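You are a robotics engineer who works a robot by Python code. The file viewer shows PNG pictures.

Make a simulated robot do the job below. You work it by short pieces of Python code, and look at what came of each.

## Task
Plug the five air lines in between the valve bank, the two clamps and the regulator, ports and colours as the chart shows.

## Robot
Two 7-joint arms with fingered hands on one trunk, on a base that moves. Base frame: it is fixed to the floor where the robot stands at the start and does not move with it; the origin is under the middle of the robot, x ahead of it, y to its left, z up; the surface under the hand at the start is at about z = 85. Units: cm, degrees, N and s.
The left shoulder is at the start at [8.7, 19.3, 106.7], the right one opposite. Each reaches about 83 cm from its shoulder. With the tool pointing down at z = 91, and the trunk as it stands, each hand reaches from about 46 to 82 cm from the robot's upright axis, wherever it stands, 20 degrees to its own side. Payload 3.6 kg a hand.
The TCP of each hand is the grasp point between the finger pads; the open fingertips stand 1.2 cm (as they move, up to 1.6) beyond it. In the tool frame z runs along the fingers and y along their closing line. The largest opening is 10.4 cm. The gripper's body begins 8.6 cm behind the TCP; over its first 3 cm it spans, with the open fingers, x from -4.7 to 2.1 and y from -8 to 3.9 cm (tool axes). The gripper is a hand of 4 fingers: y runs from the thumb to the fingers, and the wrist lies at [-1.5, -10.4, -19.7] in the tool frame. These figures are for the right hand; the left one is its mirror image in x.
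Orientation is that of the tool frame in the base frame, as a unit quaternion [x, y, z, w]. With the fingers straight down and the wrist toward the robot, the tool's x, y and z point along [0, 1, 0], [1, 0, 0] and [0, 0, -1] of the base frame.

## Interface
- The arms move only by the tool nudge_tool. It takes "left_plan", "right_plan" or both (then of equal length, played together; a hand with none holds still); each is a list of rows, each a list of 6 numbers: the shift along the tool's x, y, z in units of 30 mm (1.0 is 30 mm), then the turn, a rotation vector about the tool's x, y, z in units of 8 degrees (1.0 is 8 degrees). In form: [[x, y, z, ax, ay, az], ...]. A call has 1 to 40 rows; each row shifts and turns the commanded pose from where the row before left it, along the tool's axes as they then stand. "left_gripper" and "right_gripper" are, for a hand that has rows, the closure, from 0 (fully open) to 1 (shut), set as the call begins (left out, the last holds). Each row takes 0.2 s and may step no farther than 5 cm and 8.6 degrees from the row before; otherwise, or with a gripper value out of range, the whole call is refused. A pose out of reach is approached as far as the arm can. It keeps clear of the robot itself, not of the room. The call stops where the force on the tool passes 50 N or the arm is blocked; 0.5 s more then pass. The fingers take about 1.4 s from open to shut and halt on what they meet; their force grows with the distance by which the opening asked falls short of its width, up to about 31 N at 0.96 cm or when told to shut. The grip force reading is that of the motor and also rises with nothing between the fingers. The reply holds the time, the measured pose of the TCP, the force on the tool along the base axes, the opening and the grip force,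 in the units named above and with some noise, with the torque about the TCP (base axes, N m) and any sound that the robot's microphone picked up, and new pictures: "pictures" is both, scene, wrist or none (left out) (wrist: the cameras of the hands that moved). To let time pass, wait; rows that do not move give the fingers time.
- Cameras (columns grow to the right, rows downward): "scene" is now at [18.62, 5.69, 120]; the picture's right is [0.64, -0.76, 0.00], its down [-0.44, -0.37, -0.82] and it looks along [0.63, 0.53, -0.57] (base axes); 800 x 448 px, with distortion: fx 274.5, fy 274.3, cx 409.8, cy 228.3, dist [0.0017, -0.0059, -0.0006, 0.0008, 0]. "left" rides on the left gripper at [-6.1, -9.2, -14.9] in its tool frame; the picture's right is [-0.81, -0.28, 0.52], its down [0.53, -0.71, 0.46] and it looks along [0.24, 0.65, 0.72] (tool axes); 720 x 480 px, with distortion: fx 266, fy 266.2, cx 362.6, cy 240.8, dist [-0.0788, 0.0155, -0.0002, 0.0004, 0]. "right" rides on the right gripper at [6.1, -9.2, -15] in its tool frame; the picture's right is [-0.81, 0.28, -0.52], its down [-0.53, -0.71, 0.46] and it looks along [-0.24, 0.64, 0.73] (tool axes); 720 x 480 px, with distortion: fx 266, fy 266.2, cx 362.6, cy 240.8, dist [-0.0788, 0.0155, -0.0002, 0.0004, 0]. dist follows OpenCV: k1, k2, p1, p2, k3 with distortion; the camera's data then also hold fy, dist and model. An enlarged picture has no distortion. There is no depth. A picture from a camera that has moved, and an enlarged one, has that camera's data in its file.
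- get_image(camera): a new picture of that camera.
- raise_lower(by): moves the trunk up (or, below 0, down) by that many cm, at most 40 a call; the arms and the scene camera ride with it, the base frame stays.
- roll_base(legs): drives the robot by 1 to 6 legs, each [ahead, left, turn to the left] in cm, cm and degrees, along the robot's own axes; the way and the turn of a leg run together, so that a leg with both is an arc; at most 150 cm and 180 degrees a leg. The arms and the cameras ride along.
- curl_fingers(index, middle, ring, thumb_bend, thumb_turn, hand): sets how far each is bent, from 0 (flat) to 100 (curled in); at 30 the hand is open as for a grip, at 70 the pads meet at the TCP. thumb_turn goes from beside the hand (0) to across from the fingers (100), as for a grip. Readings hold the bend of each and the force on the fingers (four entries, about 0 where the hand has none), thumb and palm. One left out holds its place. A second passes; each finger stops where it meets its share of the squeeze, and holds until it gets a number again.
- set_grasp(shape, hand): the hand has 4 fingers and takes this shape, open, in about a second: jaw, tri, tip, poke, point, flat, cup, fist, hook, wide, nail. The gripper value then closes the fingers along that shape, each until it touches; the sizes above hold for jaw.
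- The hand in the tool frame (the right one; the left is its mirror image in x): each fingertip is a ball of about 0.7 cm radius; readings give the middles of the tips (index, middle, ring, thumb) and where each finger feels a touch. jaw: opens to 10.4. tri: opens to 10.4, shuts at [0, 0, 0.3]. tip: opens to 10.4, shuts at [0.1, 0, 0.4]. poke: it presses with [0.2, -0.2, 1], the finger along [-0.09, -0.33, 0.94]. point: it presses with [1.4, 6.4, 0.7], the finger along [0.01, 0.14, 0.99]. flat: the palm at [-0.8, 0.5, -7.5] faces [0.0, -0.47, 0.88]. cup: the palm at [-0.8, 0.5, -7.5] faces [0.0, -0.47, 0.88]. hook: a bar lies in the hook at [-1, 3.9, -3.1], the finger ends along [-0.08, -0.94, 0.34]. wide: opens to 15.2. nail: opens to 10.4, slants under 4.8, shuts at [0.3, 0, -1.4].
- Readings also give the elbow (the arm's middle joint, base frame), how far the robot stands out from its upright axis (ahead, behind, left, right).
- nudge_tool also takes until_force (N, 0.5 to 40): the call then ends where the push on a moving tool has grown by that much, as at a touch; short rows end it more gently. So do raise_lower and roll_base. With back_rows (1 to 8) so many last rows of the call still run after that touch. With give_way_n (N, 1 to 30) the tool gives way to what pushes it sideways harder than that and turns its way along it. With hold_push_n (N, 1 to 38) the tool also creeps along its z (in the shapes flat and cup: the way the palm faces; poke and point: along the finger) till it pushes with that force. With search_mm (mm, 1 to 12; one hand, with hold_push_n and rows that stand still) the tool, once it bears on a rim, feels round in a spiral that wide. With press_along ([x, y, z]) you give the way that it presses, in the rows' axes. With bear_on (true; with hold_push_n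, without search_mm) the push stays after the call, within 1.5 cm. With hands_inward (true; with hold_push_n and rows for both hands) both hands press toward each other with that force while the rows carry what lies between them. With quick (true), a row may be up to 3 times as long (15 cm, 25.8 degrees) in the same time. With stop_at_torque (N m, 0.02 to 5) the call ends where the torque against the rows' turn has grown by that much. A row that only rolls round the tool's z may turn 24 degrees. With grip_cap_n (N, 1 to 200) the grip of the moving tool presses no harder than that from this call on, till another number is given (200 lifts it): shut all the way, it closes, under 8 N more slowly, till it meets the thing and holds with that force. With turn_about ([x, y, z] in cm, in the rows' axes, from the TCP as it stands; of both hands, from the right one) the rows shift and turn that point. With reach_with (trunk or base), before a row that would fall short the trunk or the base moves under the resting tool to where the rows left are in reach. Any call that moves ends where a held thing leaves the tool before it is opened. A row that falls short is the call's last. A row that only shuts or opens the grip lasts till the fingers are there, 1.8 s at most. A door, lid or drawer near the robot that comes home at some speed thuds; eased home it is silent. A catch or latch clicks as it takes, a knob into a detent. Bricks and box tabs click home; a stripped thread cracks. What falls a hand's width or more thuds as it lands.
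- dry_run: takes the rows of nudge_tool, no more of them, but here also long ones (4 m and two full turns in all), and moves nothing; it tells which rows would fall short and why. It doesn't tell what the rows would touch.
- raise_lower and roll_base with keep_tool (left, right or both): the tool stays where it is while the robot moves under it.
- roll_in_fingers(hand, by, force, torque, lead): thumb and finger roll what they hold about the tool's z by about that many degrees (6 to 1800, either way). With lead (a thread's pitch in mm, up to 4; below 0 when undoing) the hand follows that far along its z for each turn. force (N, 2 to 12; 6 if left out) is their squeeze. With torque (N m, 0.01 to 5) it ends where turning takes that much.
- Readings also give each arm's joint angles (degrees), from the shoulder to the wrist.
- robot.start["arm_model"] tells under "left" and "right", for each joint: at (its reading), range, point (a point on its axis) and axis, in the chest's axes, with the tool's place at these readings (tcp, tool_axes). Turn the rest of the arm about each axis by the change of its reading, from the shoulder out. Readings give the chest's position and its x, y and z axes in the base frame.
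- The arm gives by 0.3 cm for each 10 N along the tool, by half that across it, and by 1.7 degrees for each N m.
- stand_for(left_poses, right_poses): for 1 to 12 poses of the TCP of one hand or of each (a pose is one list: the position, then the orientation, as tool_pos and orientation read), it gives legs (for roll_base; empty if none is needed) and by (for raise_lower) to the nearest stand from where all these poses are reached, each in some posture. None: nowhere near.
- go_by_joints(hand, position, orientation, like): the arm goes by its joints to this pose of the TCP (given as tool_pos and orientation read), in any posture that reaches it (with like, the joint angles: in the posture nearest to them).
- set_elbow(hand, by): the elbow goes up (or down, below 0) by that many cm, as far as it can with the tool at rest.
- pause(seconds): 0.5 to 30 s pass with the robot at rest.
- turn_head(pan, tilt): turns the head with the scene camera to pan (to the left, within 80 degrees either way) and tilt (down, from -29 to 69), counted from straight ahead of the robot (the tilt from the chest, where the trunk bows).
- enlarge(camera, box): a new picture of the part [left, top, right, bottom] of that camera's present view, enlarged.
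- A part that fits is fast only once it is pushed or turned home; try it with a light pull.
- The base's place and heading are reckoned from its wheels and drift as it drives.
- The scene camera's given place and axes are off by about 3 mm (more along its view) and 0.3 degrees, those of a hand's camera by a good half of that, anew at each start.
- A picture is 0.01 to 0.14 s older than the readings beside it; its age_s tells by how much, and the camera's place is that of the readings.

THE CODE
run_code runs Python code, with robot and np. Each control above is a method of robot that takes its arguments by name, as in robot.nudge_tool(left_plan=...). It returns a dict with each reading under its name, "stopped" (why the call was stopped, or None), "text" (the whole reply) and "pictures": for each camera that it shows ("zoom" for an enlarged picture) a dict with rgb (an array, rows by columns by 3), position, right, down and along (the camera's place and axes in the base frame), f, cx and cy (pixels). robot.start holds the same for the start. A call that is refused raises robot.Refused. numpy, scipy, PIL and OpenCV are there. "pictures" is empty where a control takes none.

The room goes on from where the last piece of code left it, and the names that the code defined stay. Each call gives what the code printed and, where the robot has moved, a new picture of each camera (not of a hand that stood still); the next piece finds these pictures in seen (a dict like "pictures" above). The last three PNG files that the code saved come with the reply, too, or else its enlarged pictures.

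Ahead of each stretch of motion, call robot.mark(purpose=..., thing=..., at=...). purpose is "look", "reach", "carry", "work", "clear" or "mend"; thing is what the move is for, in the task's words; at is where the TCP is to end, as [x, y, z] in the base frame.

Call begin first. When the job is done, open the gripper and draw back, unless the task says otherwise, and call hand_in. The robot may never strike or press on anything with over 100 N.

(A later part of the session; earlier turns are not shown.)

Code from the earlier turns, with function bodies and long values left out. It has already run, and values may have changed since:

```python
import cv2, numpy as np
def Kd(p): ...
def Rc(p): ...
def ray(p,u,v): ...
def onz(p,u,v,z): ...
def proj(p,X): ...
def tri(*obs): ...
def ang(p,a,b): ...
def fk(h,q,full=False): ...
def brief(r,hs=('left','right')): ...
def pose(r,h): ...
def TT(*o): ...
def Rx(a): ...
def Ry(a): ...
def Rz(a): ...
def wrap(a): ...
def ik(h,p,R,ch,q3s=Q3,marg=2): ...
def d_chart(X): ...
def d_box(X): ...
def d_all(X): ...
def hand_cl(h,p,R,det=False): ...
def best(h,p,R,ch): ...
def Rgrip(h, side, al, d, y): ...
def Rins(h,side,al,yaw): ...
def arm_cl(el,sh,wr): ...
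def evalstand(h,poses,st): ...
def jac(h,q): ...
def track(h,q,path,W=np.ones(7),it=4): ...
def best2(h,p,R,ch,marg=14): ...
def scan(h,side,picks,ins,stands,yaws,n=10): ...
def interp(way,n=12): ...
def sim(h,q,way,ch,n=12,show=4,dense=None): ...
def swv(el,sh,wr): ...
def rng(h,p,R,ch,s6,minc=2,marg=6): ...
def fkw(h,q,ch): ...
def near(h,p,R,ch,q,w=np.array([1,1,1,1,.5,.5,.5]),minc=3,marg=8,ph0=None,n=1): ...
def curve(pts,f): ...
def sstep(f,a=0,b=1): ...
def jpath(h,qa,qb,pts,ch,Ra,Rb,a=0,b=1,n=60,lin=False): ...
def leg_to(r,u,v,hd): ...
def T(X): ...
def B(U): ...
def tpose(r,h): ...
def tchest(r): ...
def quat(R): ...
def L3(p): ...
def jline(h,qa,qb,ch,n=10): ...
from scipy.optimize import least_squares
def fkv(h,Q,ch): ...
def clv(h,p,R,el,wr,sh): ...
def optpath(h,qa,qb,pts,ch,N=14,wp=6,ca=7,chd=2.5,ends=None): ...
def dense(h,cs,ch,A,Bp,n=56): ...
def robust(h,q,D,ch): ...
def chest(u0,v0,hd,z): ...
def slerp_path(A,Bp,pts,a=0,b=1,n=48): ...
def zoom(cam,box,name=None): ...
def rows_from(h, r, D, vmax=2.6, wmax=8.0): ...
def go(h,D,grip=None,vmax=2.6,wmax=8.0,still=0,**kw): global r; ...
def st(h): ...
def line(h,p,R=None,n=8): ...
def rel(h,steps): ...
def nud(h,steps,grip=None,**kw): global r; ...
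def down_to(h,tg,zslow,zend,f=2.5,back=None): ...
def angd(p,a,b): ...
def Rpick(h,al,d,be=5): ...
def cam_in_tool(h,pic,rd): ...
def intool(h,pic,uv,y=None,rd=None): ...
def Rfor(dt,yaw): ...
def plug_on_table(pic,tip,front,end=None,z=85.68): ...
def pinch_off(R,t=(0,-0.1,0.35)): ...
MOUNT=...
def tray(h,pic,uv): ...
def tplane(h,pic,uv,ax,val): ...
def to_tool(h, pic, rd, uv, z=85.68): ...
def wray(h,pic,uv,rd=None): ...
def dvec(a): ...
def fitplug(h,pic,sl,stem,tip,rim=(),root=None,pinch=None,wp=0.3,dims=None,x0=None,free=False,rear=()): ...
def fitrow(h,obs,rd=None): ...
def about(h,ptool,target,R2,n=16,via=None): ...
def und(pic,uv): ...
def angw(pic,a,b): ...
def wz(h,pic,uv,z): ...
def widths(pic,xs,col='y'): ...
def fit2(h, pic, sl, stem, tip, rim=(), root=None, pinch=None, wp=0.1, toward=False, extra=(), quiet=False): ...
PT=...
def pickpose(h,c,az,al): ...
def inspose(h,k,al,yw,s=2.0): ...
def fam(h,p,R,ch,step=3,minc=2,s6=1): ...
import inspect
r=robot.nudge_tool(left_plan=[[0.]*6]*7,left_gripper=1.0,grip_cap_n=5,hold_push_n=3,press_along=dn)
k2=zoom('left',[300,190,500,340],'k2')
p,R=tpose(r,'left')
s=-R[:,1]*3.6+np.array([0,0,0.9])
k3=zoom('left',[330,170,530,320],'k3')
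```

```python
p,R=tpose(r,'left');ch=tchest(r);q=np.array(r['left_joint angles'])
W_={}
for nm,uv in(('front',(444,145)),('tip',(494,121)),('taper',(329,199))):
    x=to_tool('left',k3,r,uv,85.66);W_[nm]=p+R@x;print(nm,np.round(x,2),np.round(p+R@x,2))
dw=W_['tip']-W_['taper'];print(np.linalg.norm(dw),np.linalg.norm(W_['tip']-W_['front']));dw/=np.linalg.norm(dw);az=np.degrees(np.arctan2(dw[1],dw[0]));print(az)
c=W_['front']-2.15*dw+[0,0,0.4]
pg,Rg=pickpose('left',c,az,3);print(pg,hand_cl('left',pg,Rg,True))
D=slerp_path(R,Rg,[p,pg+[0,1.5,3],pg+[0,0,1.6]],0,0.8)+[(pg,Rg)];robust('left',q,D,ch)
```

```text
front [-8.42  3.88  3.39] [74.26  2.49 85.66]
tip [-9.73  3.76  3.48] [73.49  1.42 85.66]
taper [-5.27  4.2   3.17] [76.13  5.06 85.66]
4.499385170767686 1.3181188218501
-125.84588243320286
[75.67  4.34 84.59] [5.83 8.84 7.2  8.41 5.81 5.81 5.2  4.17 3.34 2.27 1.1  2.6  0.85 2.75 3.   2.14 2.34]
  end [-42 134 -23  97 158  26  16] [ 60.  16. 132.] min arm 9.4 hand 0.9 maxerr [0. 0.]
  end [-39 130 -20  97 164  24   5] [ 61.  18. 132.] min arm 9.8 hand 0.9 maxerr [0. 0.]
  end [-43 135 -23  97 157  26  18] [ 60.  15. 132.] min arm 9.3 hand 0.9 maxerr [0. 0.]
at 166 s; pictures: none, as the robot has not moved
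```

```python
robot.mark(purpose='reach',thing='yellow air line, right plug',at=L3(pg))
go('left',D[:-1],grip=0.785,vmax=1.8,still=1)
k4=zoom('left',[310,220,430,330],'k4')
```

```text
t 168.1 stop None | p [75.64  4.29 86.14] F [ 0.2  0.2 -0.2] open 2.21 ff 0.1 [0.1, 0.0, 0.0, 0.0, 0.0, 0.0]
   idx [-0.23  1.76 -1.4 ] thb [-0.2  -1.91 -1.47] q [-38 135 -25  99 158  25  15] elb [ 60.  16. 133.]
at 168 s; pictures: scene, left, 235_zoom.png
```

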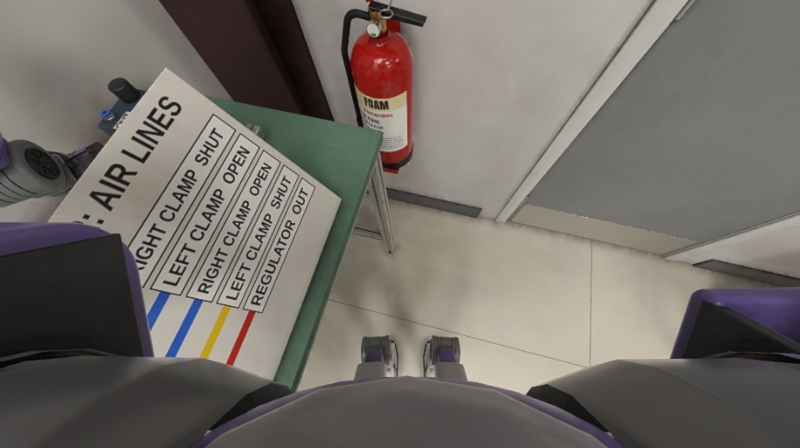

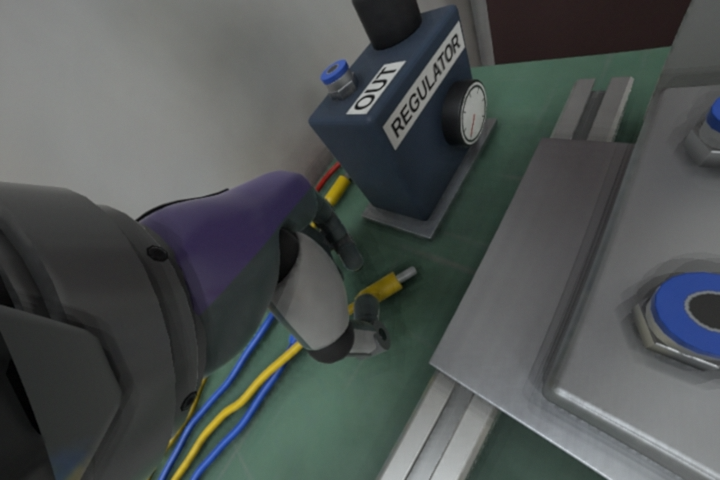

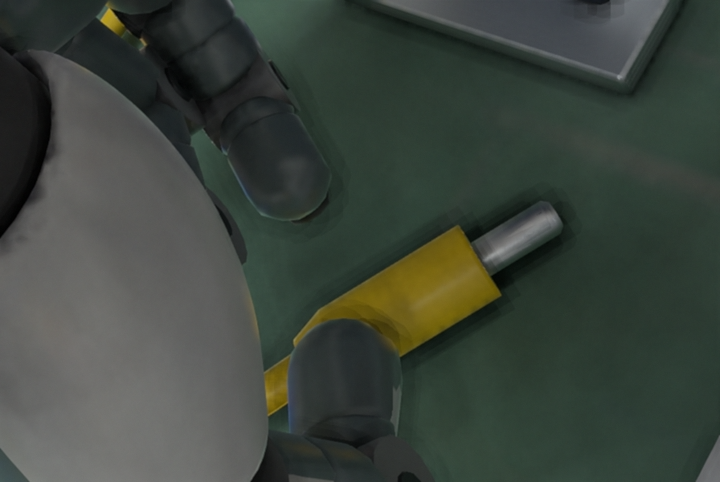

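```python
p,R=tpose(r,'left')
C,d=fit2('left',k4,[(322,309),(400,261),(456,227),(402,356),(450,326),(499,295)],[(474,240),(536,203),(492,274),(558,235)],(554,217),rim=[(458,225),(501,295),(480,259)],toward=False)
print(p+R@C)
o,w=tray('left',k4,(480,260))
for z in(85.6,85.68,85.8):
    x=to_tool('left',k4,r,(480,260),z);print(z,x,p+R@x, np.linalg.norm(x-o))
print(np.linalg.norm(C-o))
for nm,uv in(('idx',(283,172)),('thb',(345,372))):
    o,w=tray('left',k4,uv);t=np.array(r['left_fingertips'][0 if nm=='idx' else 3]);print(nm,t,o+w*((t-o)@w))
```

```text
front [-2.2   0.11  0.81] d [-0.96  0.15  0.22] alpha 12.9 yaw 8.4 rms 0.018 | world dir [-0.45 -0.87 -0.17] tip [73.77  1.15 85.19]
[74.42  2.41 85.44]
85.6 [-2.26  0.01  0.66] [74.31  2.42 85.6 ] 18.483268868341494
85.68 [-2.28 -0.03  0.58] [74.26  2.44 85.68] 18.38931011594331
85.8 [-2.31 -0.1   0.46] [74.19  2.46 85.8 ] 18.24837198734607
18.677170012238413
idx [-0.23  1.76 -1.4 ] [-0.44  1.95 -1.47]
thb [-0.2  -1.91 -1.47] [-0.4 -1.7 -1.5]
at 168 s; pictures: none, as the robot has not moved
```

```python
p,R=tpose(r,'left')
tg=p+R@np.array([0.2,-0.3,1.47]);tg[2]=84.67
d_=tg-p
nud('left',[d_*0.4,d_*0.4,d_*0.2,[0,0,0]])
nud('left',[[0,0,0]]*7,grip=1.0,grip_cap_n=6);print(r.get('left_touch'))
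k5=zoom('left',[310,230,430,330],'k5')
```

```text
t 169.1 stop None | p [75.35  4.64 84.67] F [-0.2 -0.4  0.2] open 2.21 ff 0.1 [0.1, 0.0, 0.0, 0.0, 0.1, 0.0]
   idx [-0.18  1.87 -1.29] thb [-0.2  -1.91 -1.47] q [-42 134 -23  98 159  27  15] elb [ 60.  16. 132.]
t 171.1 stop None | p [75.35  4.63 84.7 ] F [-0.5 -0.2  0.2] open 0.69 ff 6.4 [5.2, 0.0, 0.0, 0.0, 5.2, 0.0]
   idx [-0.3   1.   -1.35] thb [-0.32 -1.35 -1.57] q [-41 134 -23  98 159  27  15] elb [ 60.  16. 132.]
[[-0.42, 0.51, -1.29], None, None, [-0.21, -0.71, -1.34]]
at 171 s; pictures: scene, left, 239_zoom.png
```

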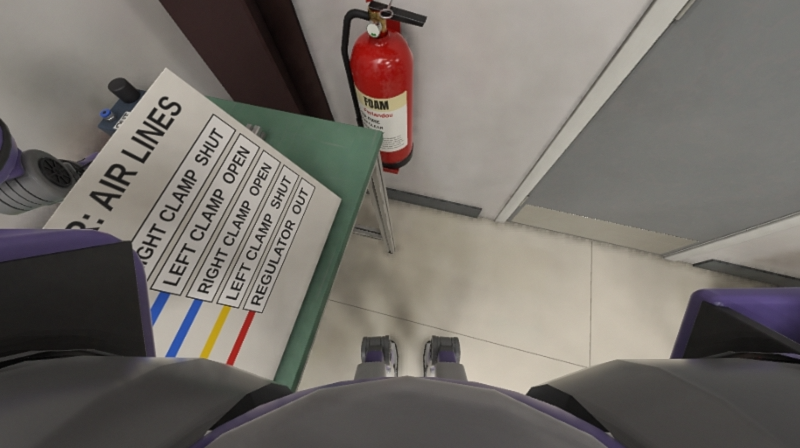

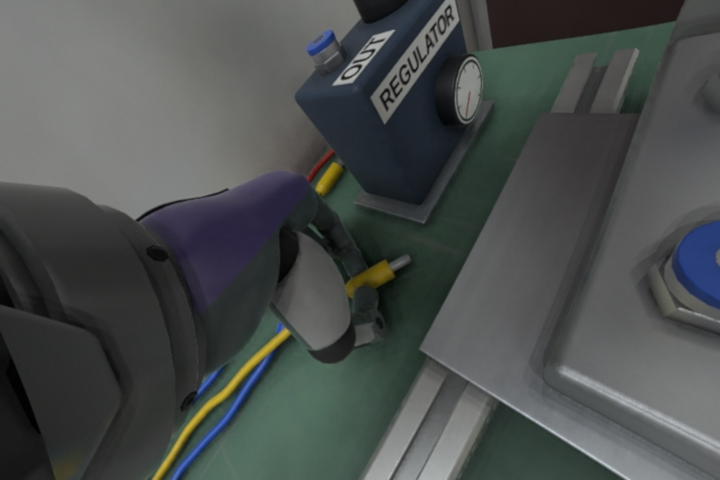

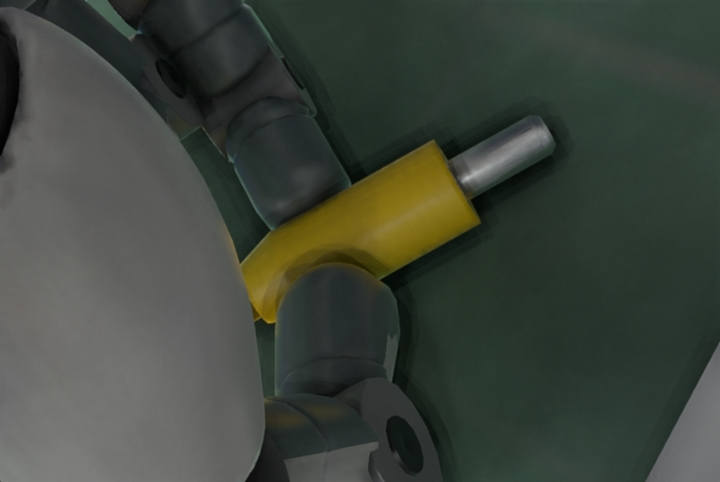

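```python
p,R=tpose(r,'left')
robot.mark(purpose='carry',thing='yellow air line, right plug',at=L3(p+[0,0,2.0]))
nud('left',[[0,0,0.4],[0,0,0.6],[0,0,0.6],[0,0,0.4]],grip=1.0,grip_cap_n=12);print(r.get('left_touch'))
k6=zoom('left',[310,230,430,330],'k6')
r=robot.pause(seconds=2);st('left');print(r.get('left_touch'))
k7=zoom('left',[310,230,430,330],'k7')
```

```text
t 172.4 stop None | p [75.52  4.75 86.63] F [ 0.9 -0.  -0.1] open 0.58 ff 12.1 [10.8, 0.0, 0.0, 0.0, 10.6, 0.0]
   idx [-0.43  0.89 -1.33] thb [-0.28 -1.37 -1.54] q [-37 136 -26 100 158  26  15] elb [ 60.  16. 134.]
[[-0.37, 0.39, -1.33], None, None, [-0.17, -0.74, -1.41]]
t 174.4 stop None | p [75.52  4.73 86.64] F [ 0.4  0.9 -0.4] open 0.58 ff 12.2 [10.8, 0.2, 0.0, 0.1, 10.6, 0.0]
   idx [-0.43  0.89 -1.33] thb [-0.28 -1.37 -1.54] q [-37 136 -26 100 158  26  15] elb [ 60.  16. 134.]
[[-0.5, 0.35, -1.3], None, None, [-0.19, -0.81, -1.39]]
at 174 s; pictures: scene, left, 242_zoom.png, 244_zoom.png
```

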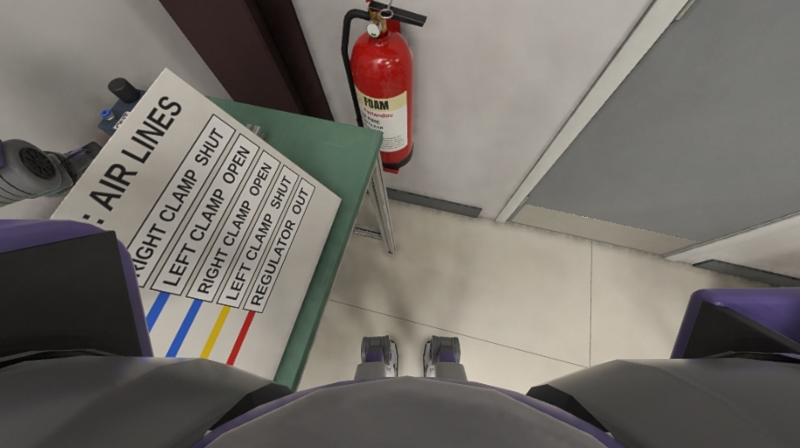

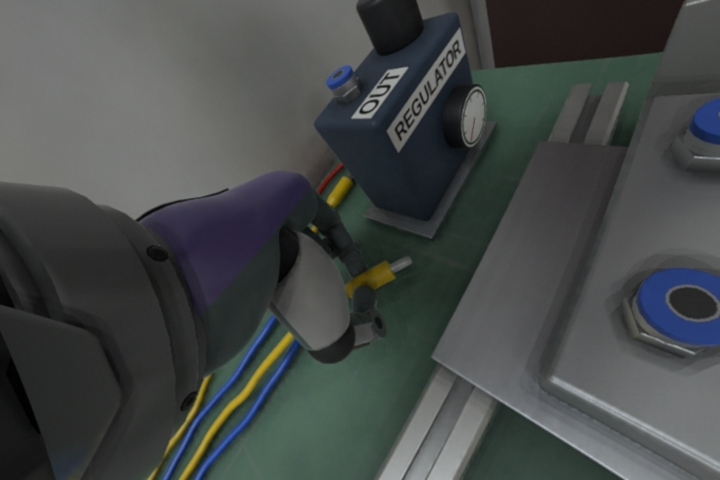

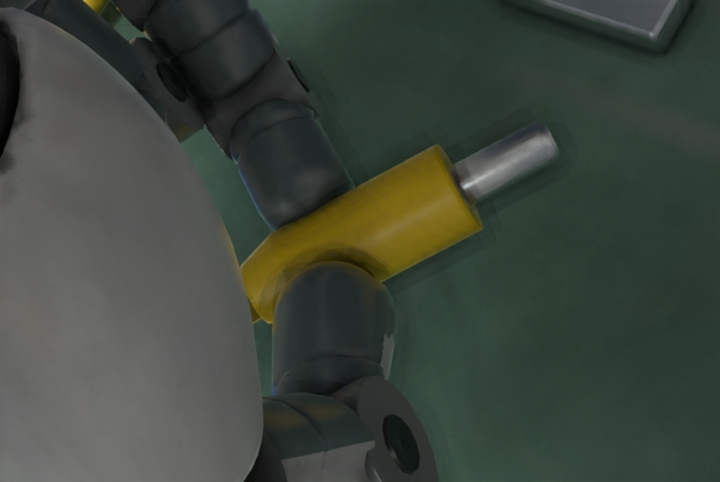

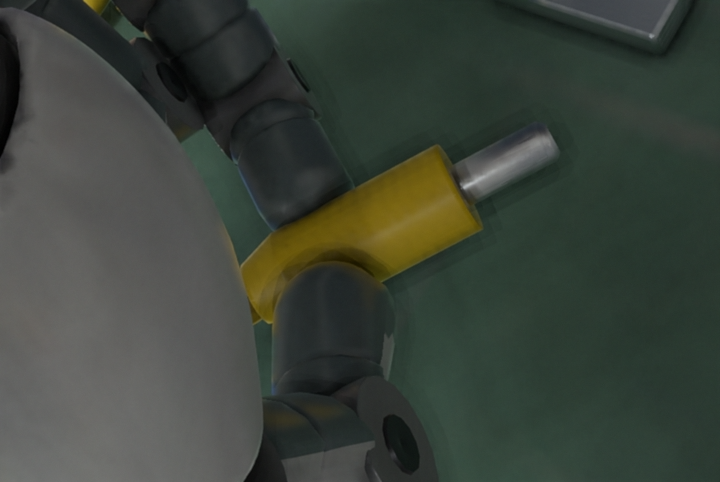

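```python
nud('left',[[0,0,0.25]]*5,grip=1.0,grip_cap_n=20);print(r.get('left_touch'))
k8=zoom('left',[310,230,430,330],'k8')
```

```text
t 175.8 stop None | p [75.46  4.6  87.94] F [ 0.2  0.2 -0.4] open 0.46 ff 19.9 [18.3, 0.0, 0.0, 0.0, 17.7, 0.0]
   idx [-0.45  0.77 -1.28] thb [-0.28 -1.37 -1.54] q [-34 136 -28 102 158  25  15] elb [ 60.  16. 135.]
[[-0.32, 0.36, -1.25], None, None, [-0.14, -0.81, -1.41]]
at 176 s; pictures: scene, left, 247_zoom.png
```

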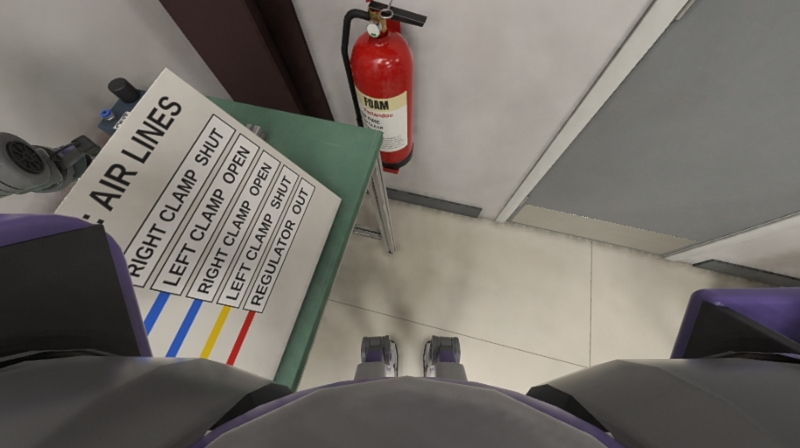

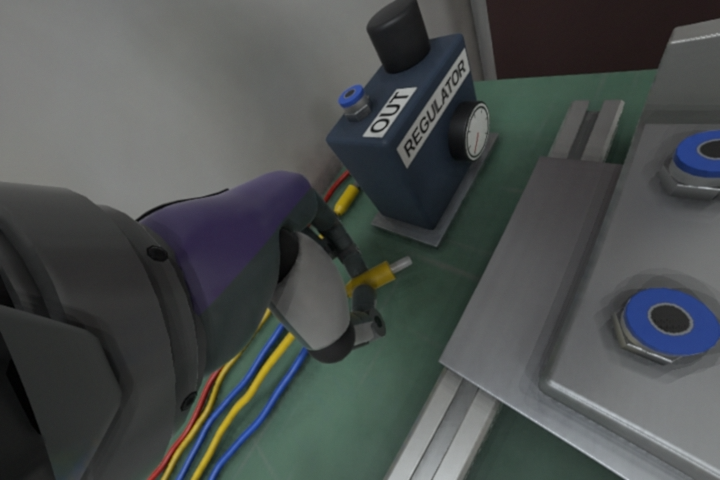

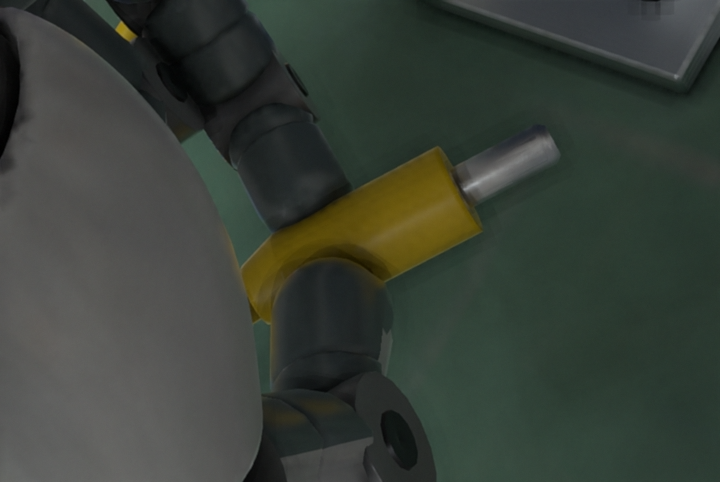

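```python
C,d=fit2('left',k8,[(274,230),(360,187),(436,148),(388,279),(430,258),(480,232)],[(458,165),(530,127),(476,202),(556,164)],(552,143),rim=[(440,146),(483,230),(456,192)],pinch=(-0.5,-0.05,-1.3),toward=True)
ch=tchest(r);p,R=tpose(r,'left');q=np.array(r['left_joint angles'])
R1=Rfor(d,-190);ph=PT['4']+[0,0,1.44+3.0]-R1@C
D=slerp_path(R,R1,[p,np.array([73.5,11,97.]),np.array([66,17.5,102.]),ph],0.05,0.95)
robust('left',q,D,ch)
o,A=MOUNT['left']
for i in range(20,49,3):
    pp,RR=D[i];cam=pp+RR@o;w=A@(RR.T@(PT['4']-cam));print(i,pp,'cam',cam,'px',np.round(266*w[:2]/w[2]+[362,240]),'dist %.1f'%np.linalg.norm(w))
```

```text
front [-2.52  0.02 -0.87] d [-0.99 -0.    0.13] alpha 7.2 yaw -0.3 rms 0.016 | world dir [-0.59 -0.81 -0.07] tip [73.19  1.42 88.83]
  end [-25 110 -59  87  42 107 -86] [ 64.  30. 129.] min arm 8.8 hand 2.0 maxerr [0. 0.]
  end [-29 111 -57  87  44 109 -87] [ 64.  29. 129.] min arm 8.7 hand 2.0 maxerr [0. 0.]
  end [ -9 107 -68  87  38 103 -81] [ 64.  33. 130.] min arm 9.0 hand 2.0 maxerr [0. 0.]
20 [73.32 11.33 97.33] cam [ 61.35  24.57 102.36] px [912. 504.] dist 10.2
23 [72.52 12.38 98.42] cam [ 62.95  28.15 100.32] px [767. 252.] dist 10.2
26 [71.41 13.46 99.49] cam [65.29 30.94 98.62] px [641. 150.] dist 11.7
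29 [ 70.11  14.53 100.48] cam [68.04 32.71 97.48] px [562. 125.] dist 13.8
32 [ 68.7   15.58 101.28] cam [70.74 33.5  96.99] px [516. 128.] dist 15.7
35 [ 67.27  16.6  101.82] cam [72.98 33.56 96.99] px [490. 140.] dist 17.1
38 [ 65.92  17.56 102.  ] cam [74.54 33.26 97.2 ] px [475. 156.] dist 18.0
41 [ 64.61  18.46 101.71] cam [75.19 33.   97.2 ] px [465. 174.] dist 18.4
44 [ 63.24  19.32 100.96] cam [74.84 33.15 96.71] px [460. 196.] dist 18.1
47 [61.84 20.14 99.88] cam [73.59 33.86 95.66] px [456. 225.] dist 17.4
at 176 s; pictures: none, as the robot has not moved
```

```python
D=slerp_path(R,R1,[p,np.array([73.5,11,99.]),np.array([66,17.5,104.5]),ph],0.05,0.95)
robust('left',q,D,ch)
for i in range(26,40,3):
    pp,RR=D[i];cam=pp+RR@o;w=A@(RR.T@(PT['4']-cam));print(i,pp,'cam',cam,'px',np.round(266*w[:2]/w[2]+[362,240]),'dist %.1f'%np.linalg.norm(w))
robot.mark(purpose='carry',thing='yellow air line to valve bank port 4',at=L3(ph))
go('left',D[:32],vmax=2.2,wmax=7.0);print(r.get('left_touch'))
m1=zoom('left',[310,230,430,330],'m1')
```

```text
end [-18 109 -63  87  40 106 -84] [ 64.  31. 129.] min arm 8.9 hand 3.1 maxerr [0. 0.]
  end [-20 109 -61  87  41 106 -85] [ 64.  31. 129.] min arm 8.9 hand 3.1 maxerr [0. 0.]
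  end [  7 106 -77  87  34 101 -77] [ 64.  35. 130.] min arm 9.2 hand 3.1 maxerr [0. 0.]
26 [ 71.36  13.48 101.76] cam [ 65.23  30.96 100.88] px [725. 174.] dist 13.0
29 [ 69.87  14.69 102.93] cam [67.8  32.88 99.94] px [633. 136.] dist 14.8
32 [ 68.3   15.87 103.86] cam [70.34 33.79 99.56] px [578. 131.] dist 16.5
35 [ 66.79  16.94 104.41] cam [72.5  33.91 99.58] px [545. 137.] dist 17.9
38 [ 65.47  17.87 104.42] cam [74.09 33.58 99.62] px [521. 148.] dist 18.7
t 180.3 stop None | p [ 68.95  15.41 103.65] F [-0.2 -0.6 -0.8] open 0.47 ff 19.9 [18.3, 0.1, 0.0, 0.0, 17.4, 0.1]
   idx [-0.58  0.81 -1.26] thb [-0.28 -1.37 -1.54] q [ -5 115 -73  97  69 104 -45] elb [ 63.  32. 134.]
[[-0.44, 0.42, -1.14], None, None, [-0.31, -0.81, -1.38]]
at 180 s; pictures: scene, left, 250_zoom.png
```

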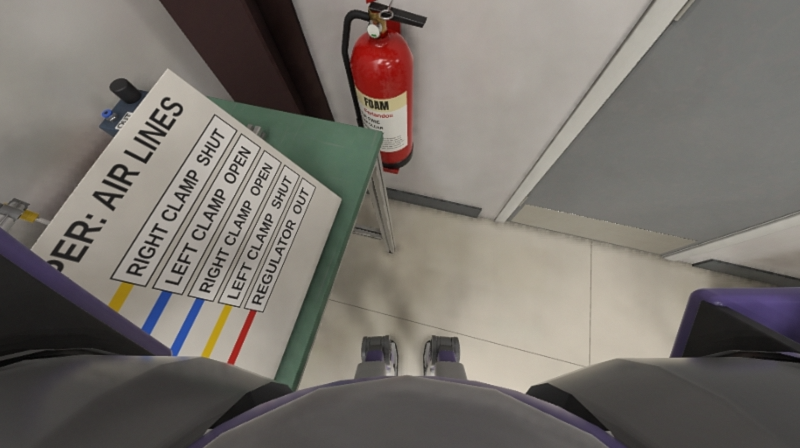

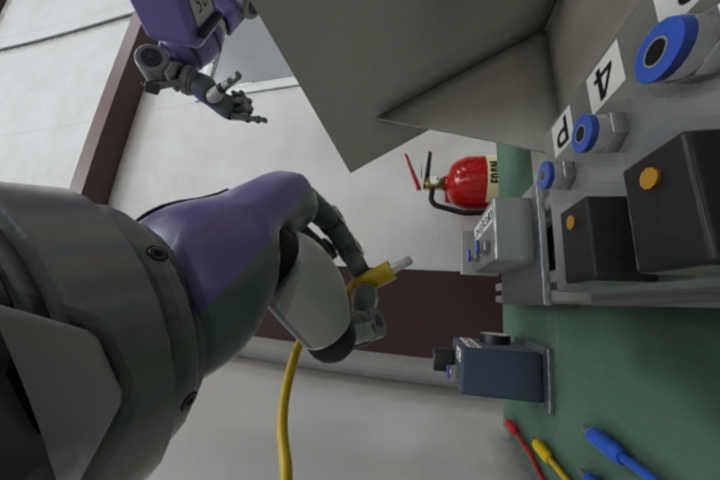

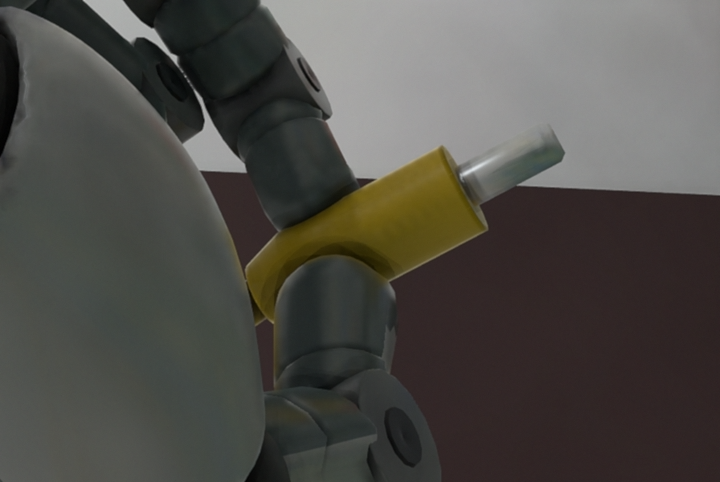

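```python
m2=zoom('left',[525,100,645,200],'m2')
m3=zoom('left',[610,0,720,100],'m3')
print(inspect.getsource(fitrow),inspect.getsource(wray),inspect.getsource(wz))
```

```text
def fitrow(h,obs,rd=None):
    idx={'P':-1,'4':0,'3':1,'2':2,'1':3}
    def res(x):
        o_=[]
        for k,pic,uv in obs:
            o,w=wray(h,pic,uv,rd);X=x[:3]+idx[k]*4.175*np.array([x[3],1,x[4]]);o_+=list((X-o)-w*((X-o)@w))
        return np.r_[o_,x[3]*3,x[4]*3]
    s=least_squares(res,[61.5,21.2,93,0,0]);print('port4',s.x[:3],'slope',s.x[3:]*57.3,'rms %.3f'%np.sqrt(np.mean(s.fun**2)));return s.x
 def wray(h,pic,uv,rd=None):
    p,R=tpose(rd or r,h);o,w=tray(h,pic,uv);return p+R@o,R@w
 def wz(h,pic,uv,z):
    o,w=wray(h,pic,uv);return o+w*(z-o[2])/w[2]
at 180 s; pictures: 252_zoom.png, 253_zoom.png
```

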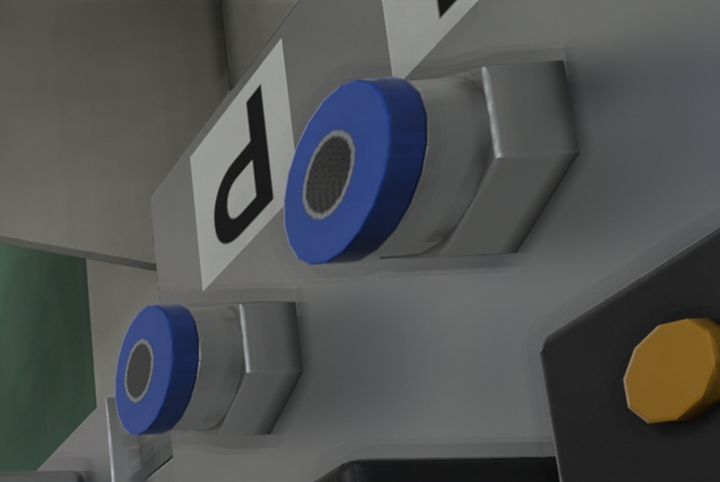

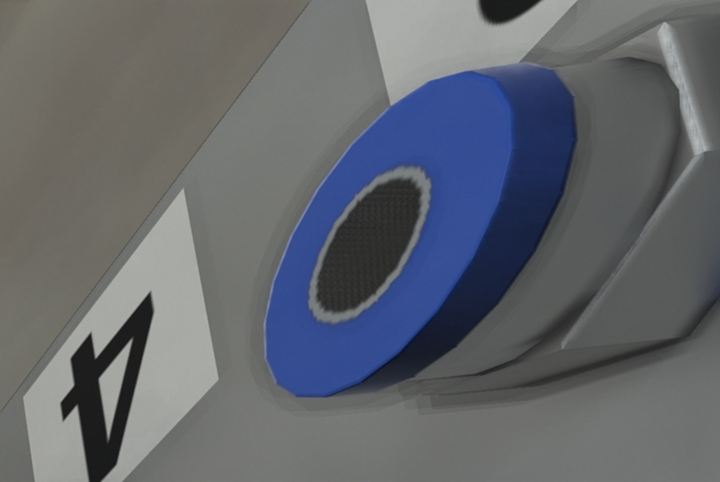

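```python
for k,pic,uv in(('P',m2,(138,371)),('4',m2,(328,174)),('3',m3,(369,245))): print(k,wz('left',pic,uv,92.63),PT[k])
def fitrow(h,obs,rd=None,sp=4.24):
    idx={'P':-1,'4':0,'3':1,'2':2,'1':3}
    def res(x):
        o_=[]
        for k,pic,uv in obs:
            o,w=wray(h,pic,uv,rd);X=x[:3]+idx[k]*sp*np.array([x[3],1,x[4]]);o_+=list((X-o)-w*((X-o)@w))
        return np.r_[o_,x[3]*3,x[4]*10]
    s=least_squares(res,[61.5,21.2,93,0,0]);print('port4',s.x[:3],'slope',s.x[3:]*57.3,'rms %.3f'%np.sqrt(np.mean(s.fun**2)));return s.x
fitrow('left',[('P',m2,(138,371)),('4',m2,(328,174)),('3',m3,(369,245))])
def fitcirc(h,pic,pts,cen,Rr=0.84,rd=None):
    def res(x):
        o_=[]
        for uv in pts:
            o,w=wray(h,pic,uv,rd);X=o+w*(x[2]-o[2])/w[2];o_.append(np.linalg.norm(X[:2]-x[:2])-Rr)
        o,w=wray(h,pic,cen,rd);X=o+w*(x[2]-o[2])/w[2]
        return np.r_[o_,X[:2]-x[:2]]
    o,w=wray(h,pic,cen,rd);s=least_squares(res,o+w*15);print('circ',s.x,'rms %.3f'%np.sqrt(np.mean(s.fun**2)));return s.x
fitcirc('left',m3,[(470,71),(430,80),(372,122),(318,192),(278,272),(264,332),(279,385),(300,397),(358,385),(452,284),(500,200),(513,140),(500,88)],(369,245))
fitcirc('left',m2,[(360,79),(335,91),(298,145),(284,205),(298,256),(312,264),(350,245),(382,185),(393,125),(382,88)],(328,174))
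C,d=fit2('left',m1,[(276,231),(362,186),(440,148),(392,280),(440,255),(485,232)],[(460,165),(535,128),(478,204),(560,163)],(556,143),rim=[(444,146),(488,229),(459,193)],pinch=(-0.55,-0.05,-1.25),toward=True)
```

```text
P [61.19 16.94 92.63] [61.52 17.34 92.63]
4 [61.27 21.33 92.63] [61.55 21.57 92.63]
3 [61.37 25.7  92.63] [61.6  25.82 92.63]
port4 [61.48 21.63 92.8 ] slope [ 0.71 -0.07] rms 0.015
circ [61.67 25.97 92.85] rms 0.018
circ [61.7  21.95 92.95] rms 0.031
front [-2.58 -0.05 -0.92] d [-1.   -0.03  0.1 ] alpha 5.5 yaw -1.4 rms 0.016 | world dir [-0.48  0.1  -0.87] tip [ 66.71  16.87 100.54]
at 180 s; pictures: none, as the robot has not moved
```

```python
ch=tchest(r);p,R=tpose(r,'left');q=np.array(r['left_joint angles'])
port=np.array([61.52,21.62,92.75])
R1=Rfor(d,-190);ph=port+[0,0,1.44+1.5]-R1@C
D=slerp_path(R,R1,[p,np.array([64.5,18.7,103.3]),ph+[0.3,-0.1,2],ph],0,0.8)
robust('left',q,D,ch)
for s in(1.44,0.7,0.1): print(s,hand_cl('left',port+[0,0,s]-R1@C,R1,True))
go('left',D,vmax=1.8,wmax=6.0,still=1);print(r.get('left_touch'))
m4=zoom('left',[310,230,430,330],'m4')
```

```text
end [ -4 103 -69  84  35 103 -79] [ 64.  34. 128.] min arm 8.3 hand 2.8 maxerr [0. 0.]
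  end [ -5 103 -68  84  35 103 -79] [ 64.  34. 128.] min arm 8.3 hand 2.8 maxerr [0. 0.]
  end [ -6 103 -68  84  36 103 -79] [ 64.  34. 128.] min arm 8.3 hand 2.8 maxerr [0. 0.]
1.44 [4.13 5.93 3.22 4.9  2.3  1.8  2.04 3.23 1.3  1.81 1.96 3.98 3.39 6.31 5.7  4.74 4.38]
0.7 [3.84 5.19 3.14 4.44 1.61 1.06 1.34 2.49 0.56 1.07 1.22 3.39 2.72 5.6  5.03 4.06 3.64]
0.1 [ 3.62  4.59  3.14  4.09  1.07  0.46  0.77  1.89 -0.04  0.47  0.62  2.95  2.19  5.02  4.5   3.52  3.04]
t 183.3 stop None | p [61.32 20.31 97.98] F [-0.2 -0.2 -0.1] open 0.46 ff 20.0 [19.3, 0.0, 0.0, 0.0, 18.4, 0.0]
   idx [-0.39  0.81 -1.29] thb [-0.38 -1.32 -1.47] q [  2 102 -73  85  34 101 -78] elb [ 64.  35. 128.]
[[-0.39, 0.41, -1.15], None, None, [-0.28, -0.83, -1.34]]
at 184 s; pictures: scene, left, 255_zoom.png
```

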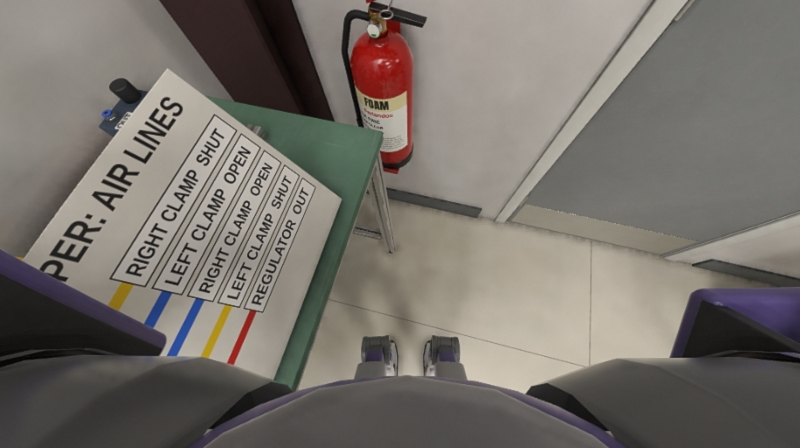

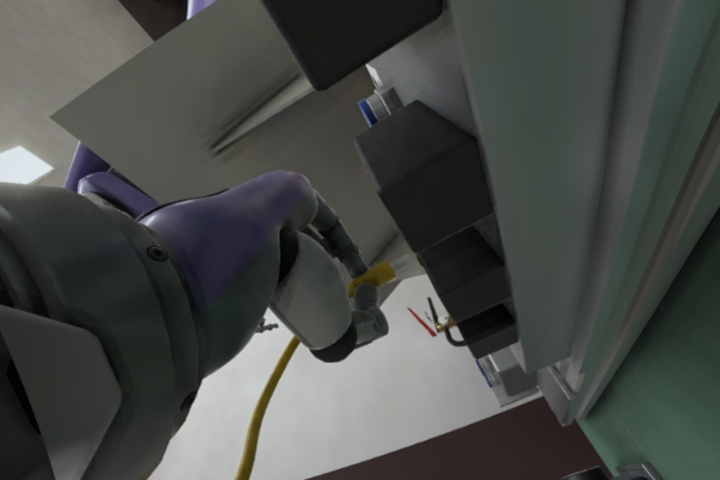

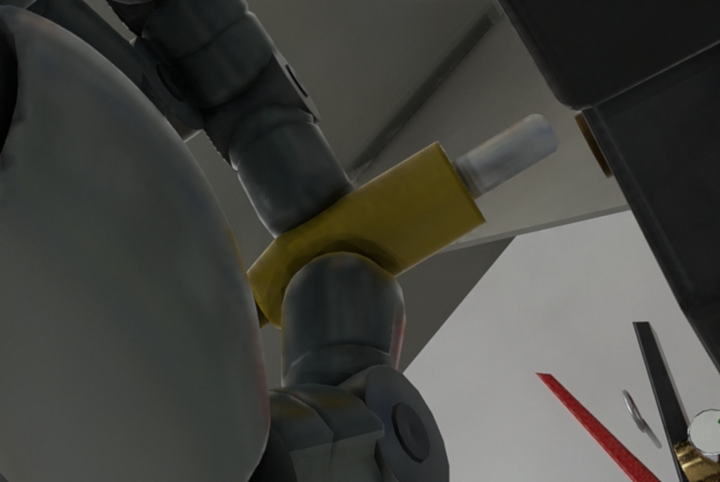

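```python
m5=zoom('left',[350,240,425,300],'m5')
C,d=fit2('left',m4,[(280,234),(360,187),(435,142),(398,275),(440,249),(483,222)],[(456,160),(526,117),(478,197),(552,154)],(548,132),rim=[(438,141),(486,220),(463,180)],pinch=(-0.55,-0.05,-1.2),toward=False)
C,d=fit2('left',m4,[(280,234),(360,187),(435,142),(398,275),(440,249),(483,222)],[(456,160),(526,117),(478,197),(552,154)],(548,132),rim=[(438,141),(486,220),(463,180)],pinch=(-0.55,-0.05,-1.2),toward=True)
```

```text
front [-2.51  0.25 -0.64] d [-0.96  0.15  0.25] alpha 14.4 yaw 8.5 rms 0.016 | world dir [-0.19 -0.12 -0.97] tip [60.9  21.07 94.15]
front [-2.54  0.19 -0.73] d [-0.99  0.08  0.14] alpha 8.2 yaw 4.5 rms 0.018 | world dir [-0.11 -0.02 -0.99] tip [61.1  21.28 94.1 ]
at 184 s; pictures: 257_zoom.png
```

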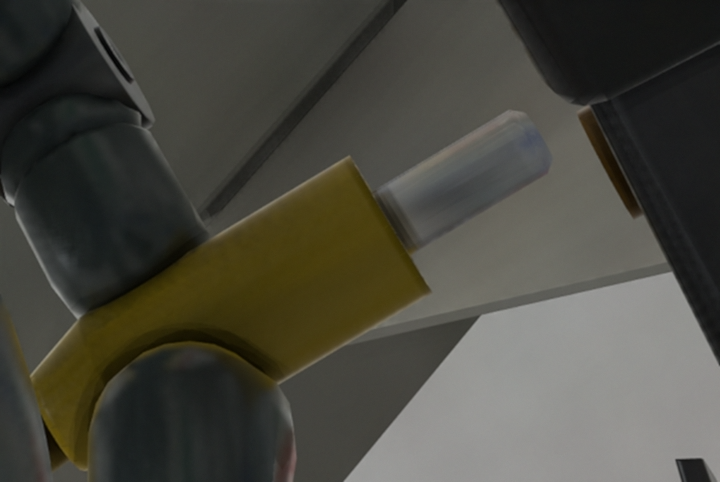

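```python
R1=Rfor(d,-190);ph=port+[0,0,1.44+0.45]-R1@C
for s in(1.44,0.7,0.1): print(s,hand_cl('left',port+[0,0,s]-R1@C,R1,True))
print(ph)
robot.mark(purpose='work',thing='yellow air line into valve bank port 4',at=L3(port+[0,0,0.1]-R1@C))
go('left',about('left',C+1.44*d,port+[0,0,0.45],R1,6),vmax=0.6,wmax=3,still=1)
p,R=tpose(r,'left');print('tip',p+R@(C+1.44*d))
e=(port-(p+R@(C+1.44*d)));e[2]=0
nud('left',[e+[0,0,-0.12]]+[[0,0,-0.12]]*11,until_force=2.0);print(r.get('left_touch'))
p,R=tpose(r,'left');print('tip',p+R@(C+1.44*d),r['left_torque'])
m6=zoom('left',[310,230,430,330],'m6')
```

```text
1.44 [4.55 7.3  3.92 5.96 3.41 2.67 2.51 3.33 1.89 2.38 2.43 3.73 3.17 6.19 5.95 4.55 4.45]
0.7 [4.55 7.22 3.59 5.4  2.7  1.93 1.81 2.59 1.15 1.64 1.69 3.15 2.5  5.49 5.29 3.88 3.71]
0.1 [4.55 6.62 3.41 4.97 2.12 1.33 1.25 1.99 0.55 1.04 1.09 2.71 1.98 4.92 4.77 3.36 3.11]
[61.33 20.55 97.06]
t 184.9 stop None | p [61.34 20.67 97.03] F [ 0.1 -0.4 -0.3] open 0.46 ff 20.0 [19.2, 0.0, 0.0, 0.1, 18.4, 0.0]
   idx [-0.39  0.81 -1.29] thb [-0.38 -1.32 -1.47] q [  2 104 -74  87  34  96 -82] elb [ 64.  35. 129.]
tip [61.54 21.73 93.17]
t 187.1 stop stopped in row 8 (left hand): the force on the tool changed by as much as was asked; the commanded pose now lies on the row's line, as far along as the tool got | p [61.15 20.52 96.58] F [ 0.1 -0.1 -0.3] open 0.43 ff 19.3 [19.5, 0.1, 0.1, 0.1, 18.7, 0.0]
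   idx [-0.39  0.81 -1.29] thb [-0.38 -1.32 -1.47] q [  2 103 -74  86  34  96 -82] elb [ 64.  35. 129.]
[[-0.4, 0.35, -1.05], None, None, [-0.32, -0.78, -1.32]]
tip [61.36 21.58 92.72] [0.01, 0.01, -0.01]
at 187 s; pictures: scene, left, 260_zoom.png
```

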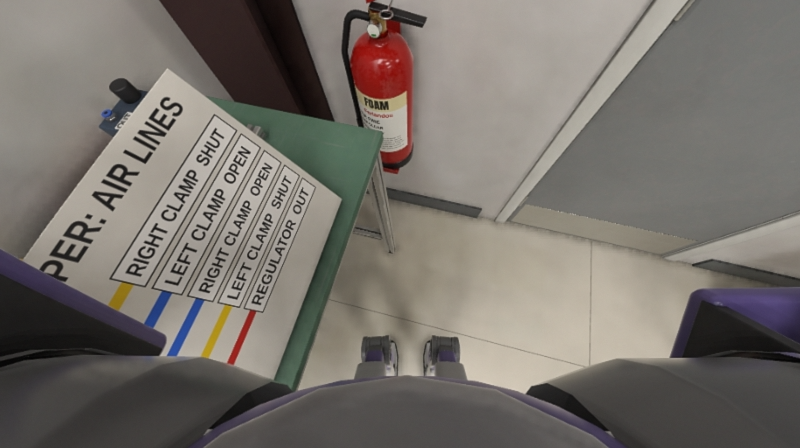

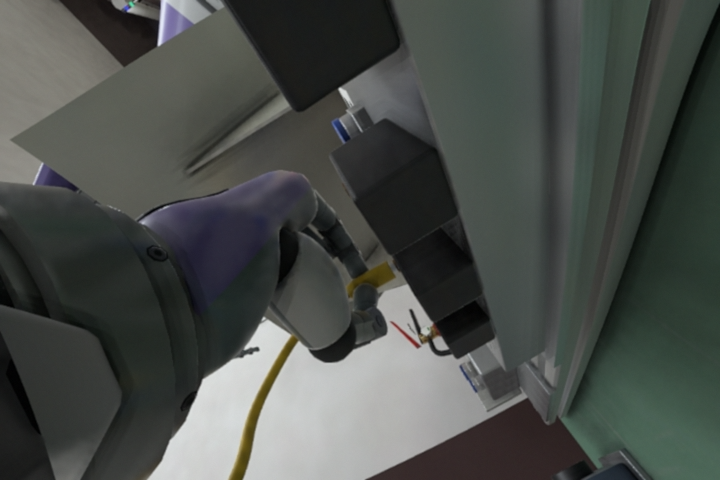

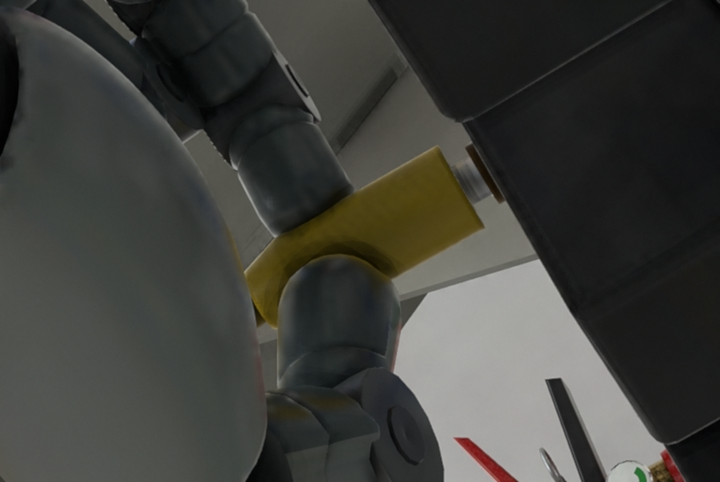

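```python
nud('left',[[0.2,0.1,0.0]])
p,R=tpose(r,'left');dn=[float(a) for a in R.T@np.array([0,0,-1.])]
r=robot.nudge_tool(left_plan=[[0.]*6]*3,hold_push_n=3.5,search_mm=4,press_along=dn);st('left');print(r['text'][:1500])
p,R=tpose(r,'left');print('tip',p+R@(C+1.44*d))
m7=zoom('left',[310,230,430,330],'m7')
```

```text
t 187.5 stop None | p [61.47 20.68 96.49] F [-0.2 -0.4 -0.8] open 0.43 ff 19.8 [19.5, 0.0, 0.0, 0.1, 18.7, 0.0]
   idx [-0.39  0.81 -1.29] thb [-0.38 -1.32 -1.47] q [  2 103 -74  86  34  96 -82] elb [ 64.  35. 128.]
t 204.0 stop stopped in row 3 (left hand): it sank and bears again, or is held from two sides; the commanded pose is now the measured one | p [61.36 20.33 95.11] F [ 0.2 -0.8  0.9] open 0.42 ff 20.3 [17.2, 0.0, 0.0, 0.0, 17.5, 0.0]
   idx [-0.42  0.82 -1.44] thb [-0.38 -1.32 -1.47] q [  3 100 -72  83  32  95 -81] elb [ 64.  35. 127.]
clock: 204.0
left_tool_pos: [57.95, 28.45, 95.11]
left_orientation: [-0.499, 0.563, -0.48, -0.451]
left_contact_force: [0.3, -0.8, 0.9]
left_mean force: [-0.04, -0.18, 1.52]
left_torque: [0.0, 0.01, -0.01]
left_opening: 0.42
left_finger_force: 20.3
left_shape: nail
left_bend: [75.0, 100.0, 100.0, 50.0, 100.0]
left_finger forces: [17.2, 0.0, 0.0, 0.0, 17.5, 0.0]
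left_fingertips: [[-0.42, 0.82, -1.44], [1.0, -0.28, -5.95], [2.53, -0.41, -6.43], [-0.38, -1.32, -1.47]]
left_touch: [[-0.55, 0.4, -1.12], -, -, [-0.28, -0.77, -1.09]]
left_joint angles: [2.7, 100.2, -72.5, 83.2, 32.2, 94.8, -80.9]
left_elbow: [58.51, 43.71, 126.86]
right_tool_pos: [27.52, -6.56, 139.67]
right_orientation: [0.982, 0.188, -0.001, 0.002]
right_contact_force: [0.1, -0.4, -0.6]
right_mean force: [0.09, -0.04, -0.02]
right_torque: [-0.01, 0.0, 0.0]
right_opening: 10.42
right_finger_force: 0.1
right_shape: tip
right_bend: [30.0, 93.0, 95.0, 30.0, 97.0]
right_finger forces: [0.1, 0.0, 0.0, 0.0, 0.1, 0.0]
right_fingertips: [[-0.01, 5.81, 0.21], [-0.88, -0.24, -4.68], [-2.45, -0.73, -5.52], [-0.02, -6.05, 0.18]]
right_joint angles: [147.8, 11.6, -68.5, 83.7, -92.0, 111.5, -108.3]
right_elbow: [-1.26, -4.27, 144.49]
left joints allow a turn about the tool's z of: [80.0, -40.0]
the left tool went since the first touch: [0.09, -0.42, -1.38]
trunk travel left (down, up): [-47.2, 6.5]
robot x, y, heading: [9.12, 31.02, -68.1]
stands out: [48.7, 26.0, 68.1, 30.0]
chest position: [10.23, 28.51, 125.14]
chest axes: [[
tip [61.59 21.35 91.24]
at 204 s; pictures: scene, left, 264_zoom.png
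```

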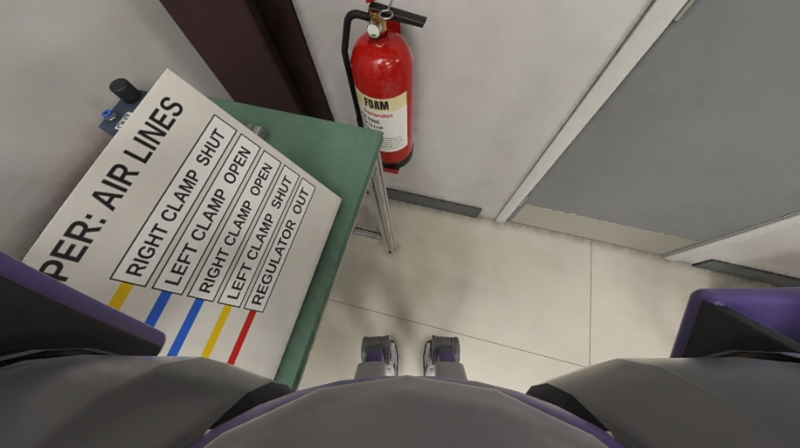

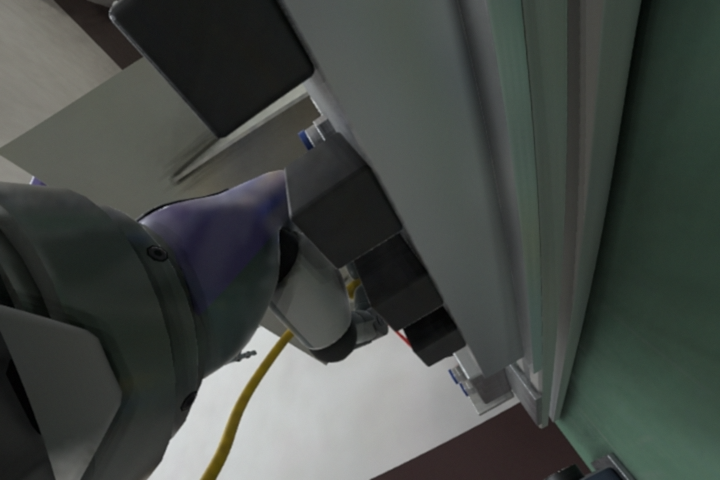

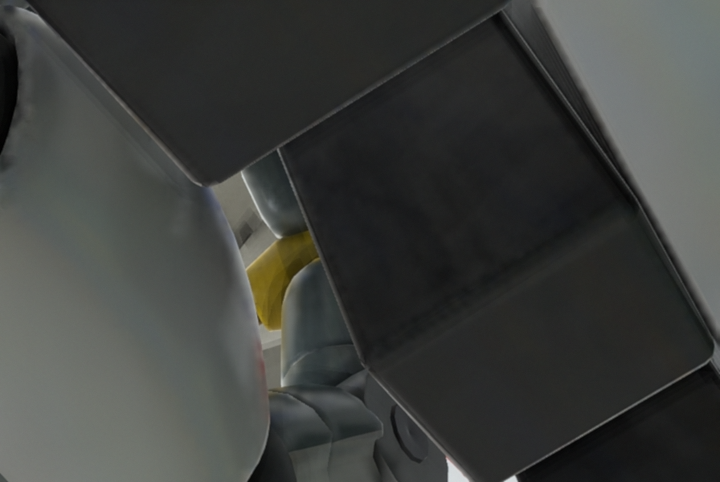

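```python
nud('left',[[0,0,-0.08]]*9,until_force=11);print(r.get('left_touch'),{k:v for k,v in r.items() if 'sound' in k or 'hear' in k});print(r['text'][:300])
m8=zoom('left',[310,230,430,330],'m8')
```

```text
t 206.2 stop stopped in row 9 (left hand): the force on the tool changed by as much as was asked; the commanded pose now lies on the row's line, as far along as the tool got | p [61.45 20.18 94.79] F [ 1.1 -0.5  0.2] open 0.42 ff 19.9 [16.5, 0.0, 0.0, 0.0, 17.8, 0.0]
   idx [-0.42  0.82 -1.44] thb [-0.55 -1.37 -1.52] q [  3 100 -72  83  32  95 -81] elb [ 64.  35. 127.]
[[-0.36, 0.38, -0.97], None, None, [-0.28, -0.76, -0.88]] {}
clock: 206.2
left_tool_pos: [58.06, 28.32, 94.79]
left_orientation: [-0.5, 0.563, -0.48, -0.45]
left_contact_force: [1.2, -0.3, 0.2]
left_torque: [0.02, 0.01, 0.03]
left_opening: 0.42
left_finger_force: 19.9
left_shape: nail
left_bend: [75.0, 100.0, 100.0, 50.0, 100.0]
left_finger forces: [16.5, 0.0
at 206 s; pictures: scene, 267_zoom.png
```

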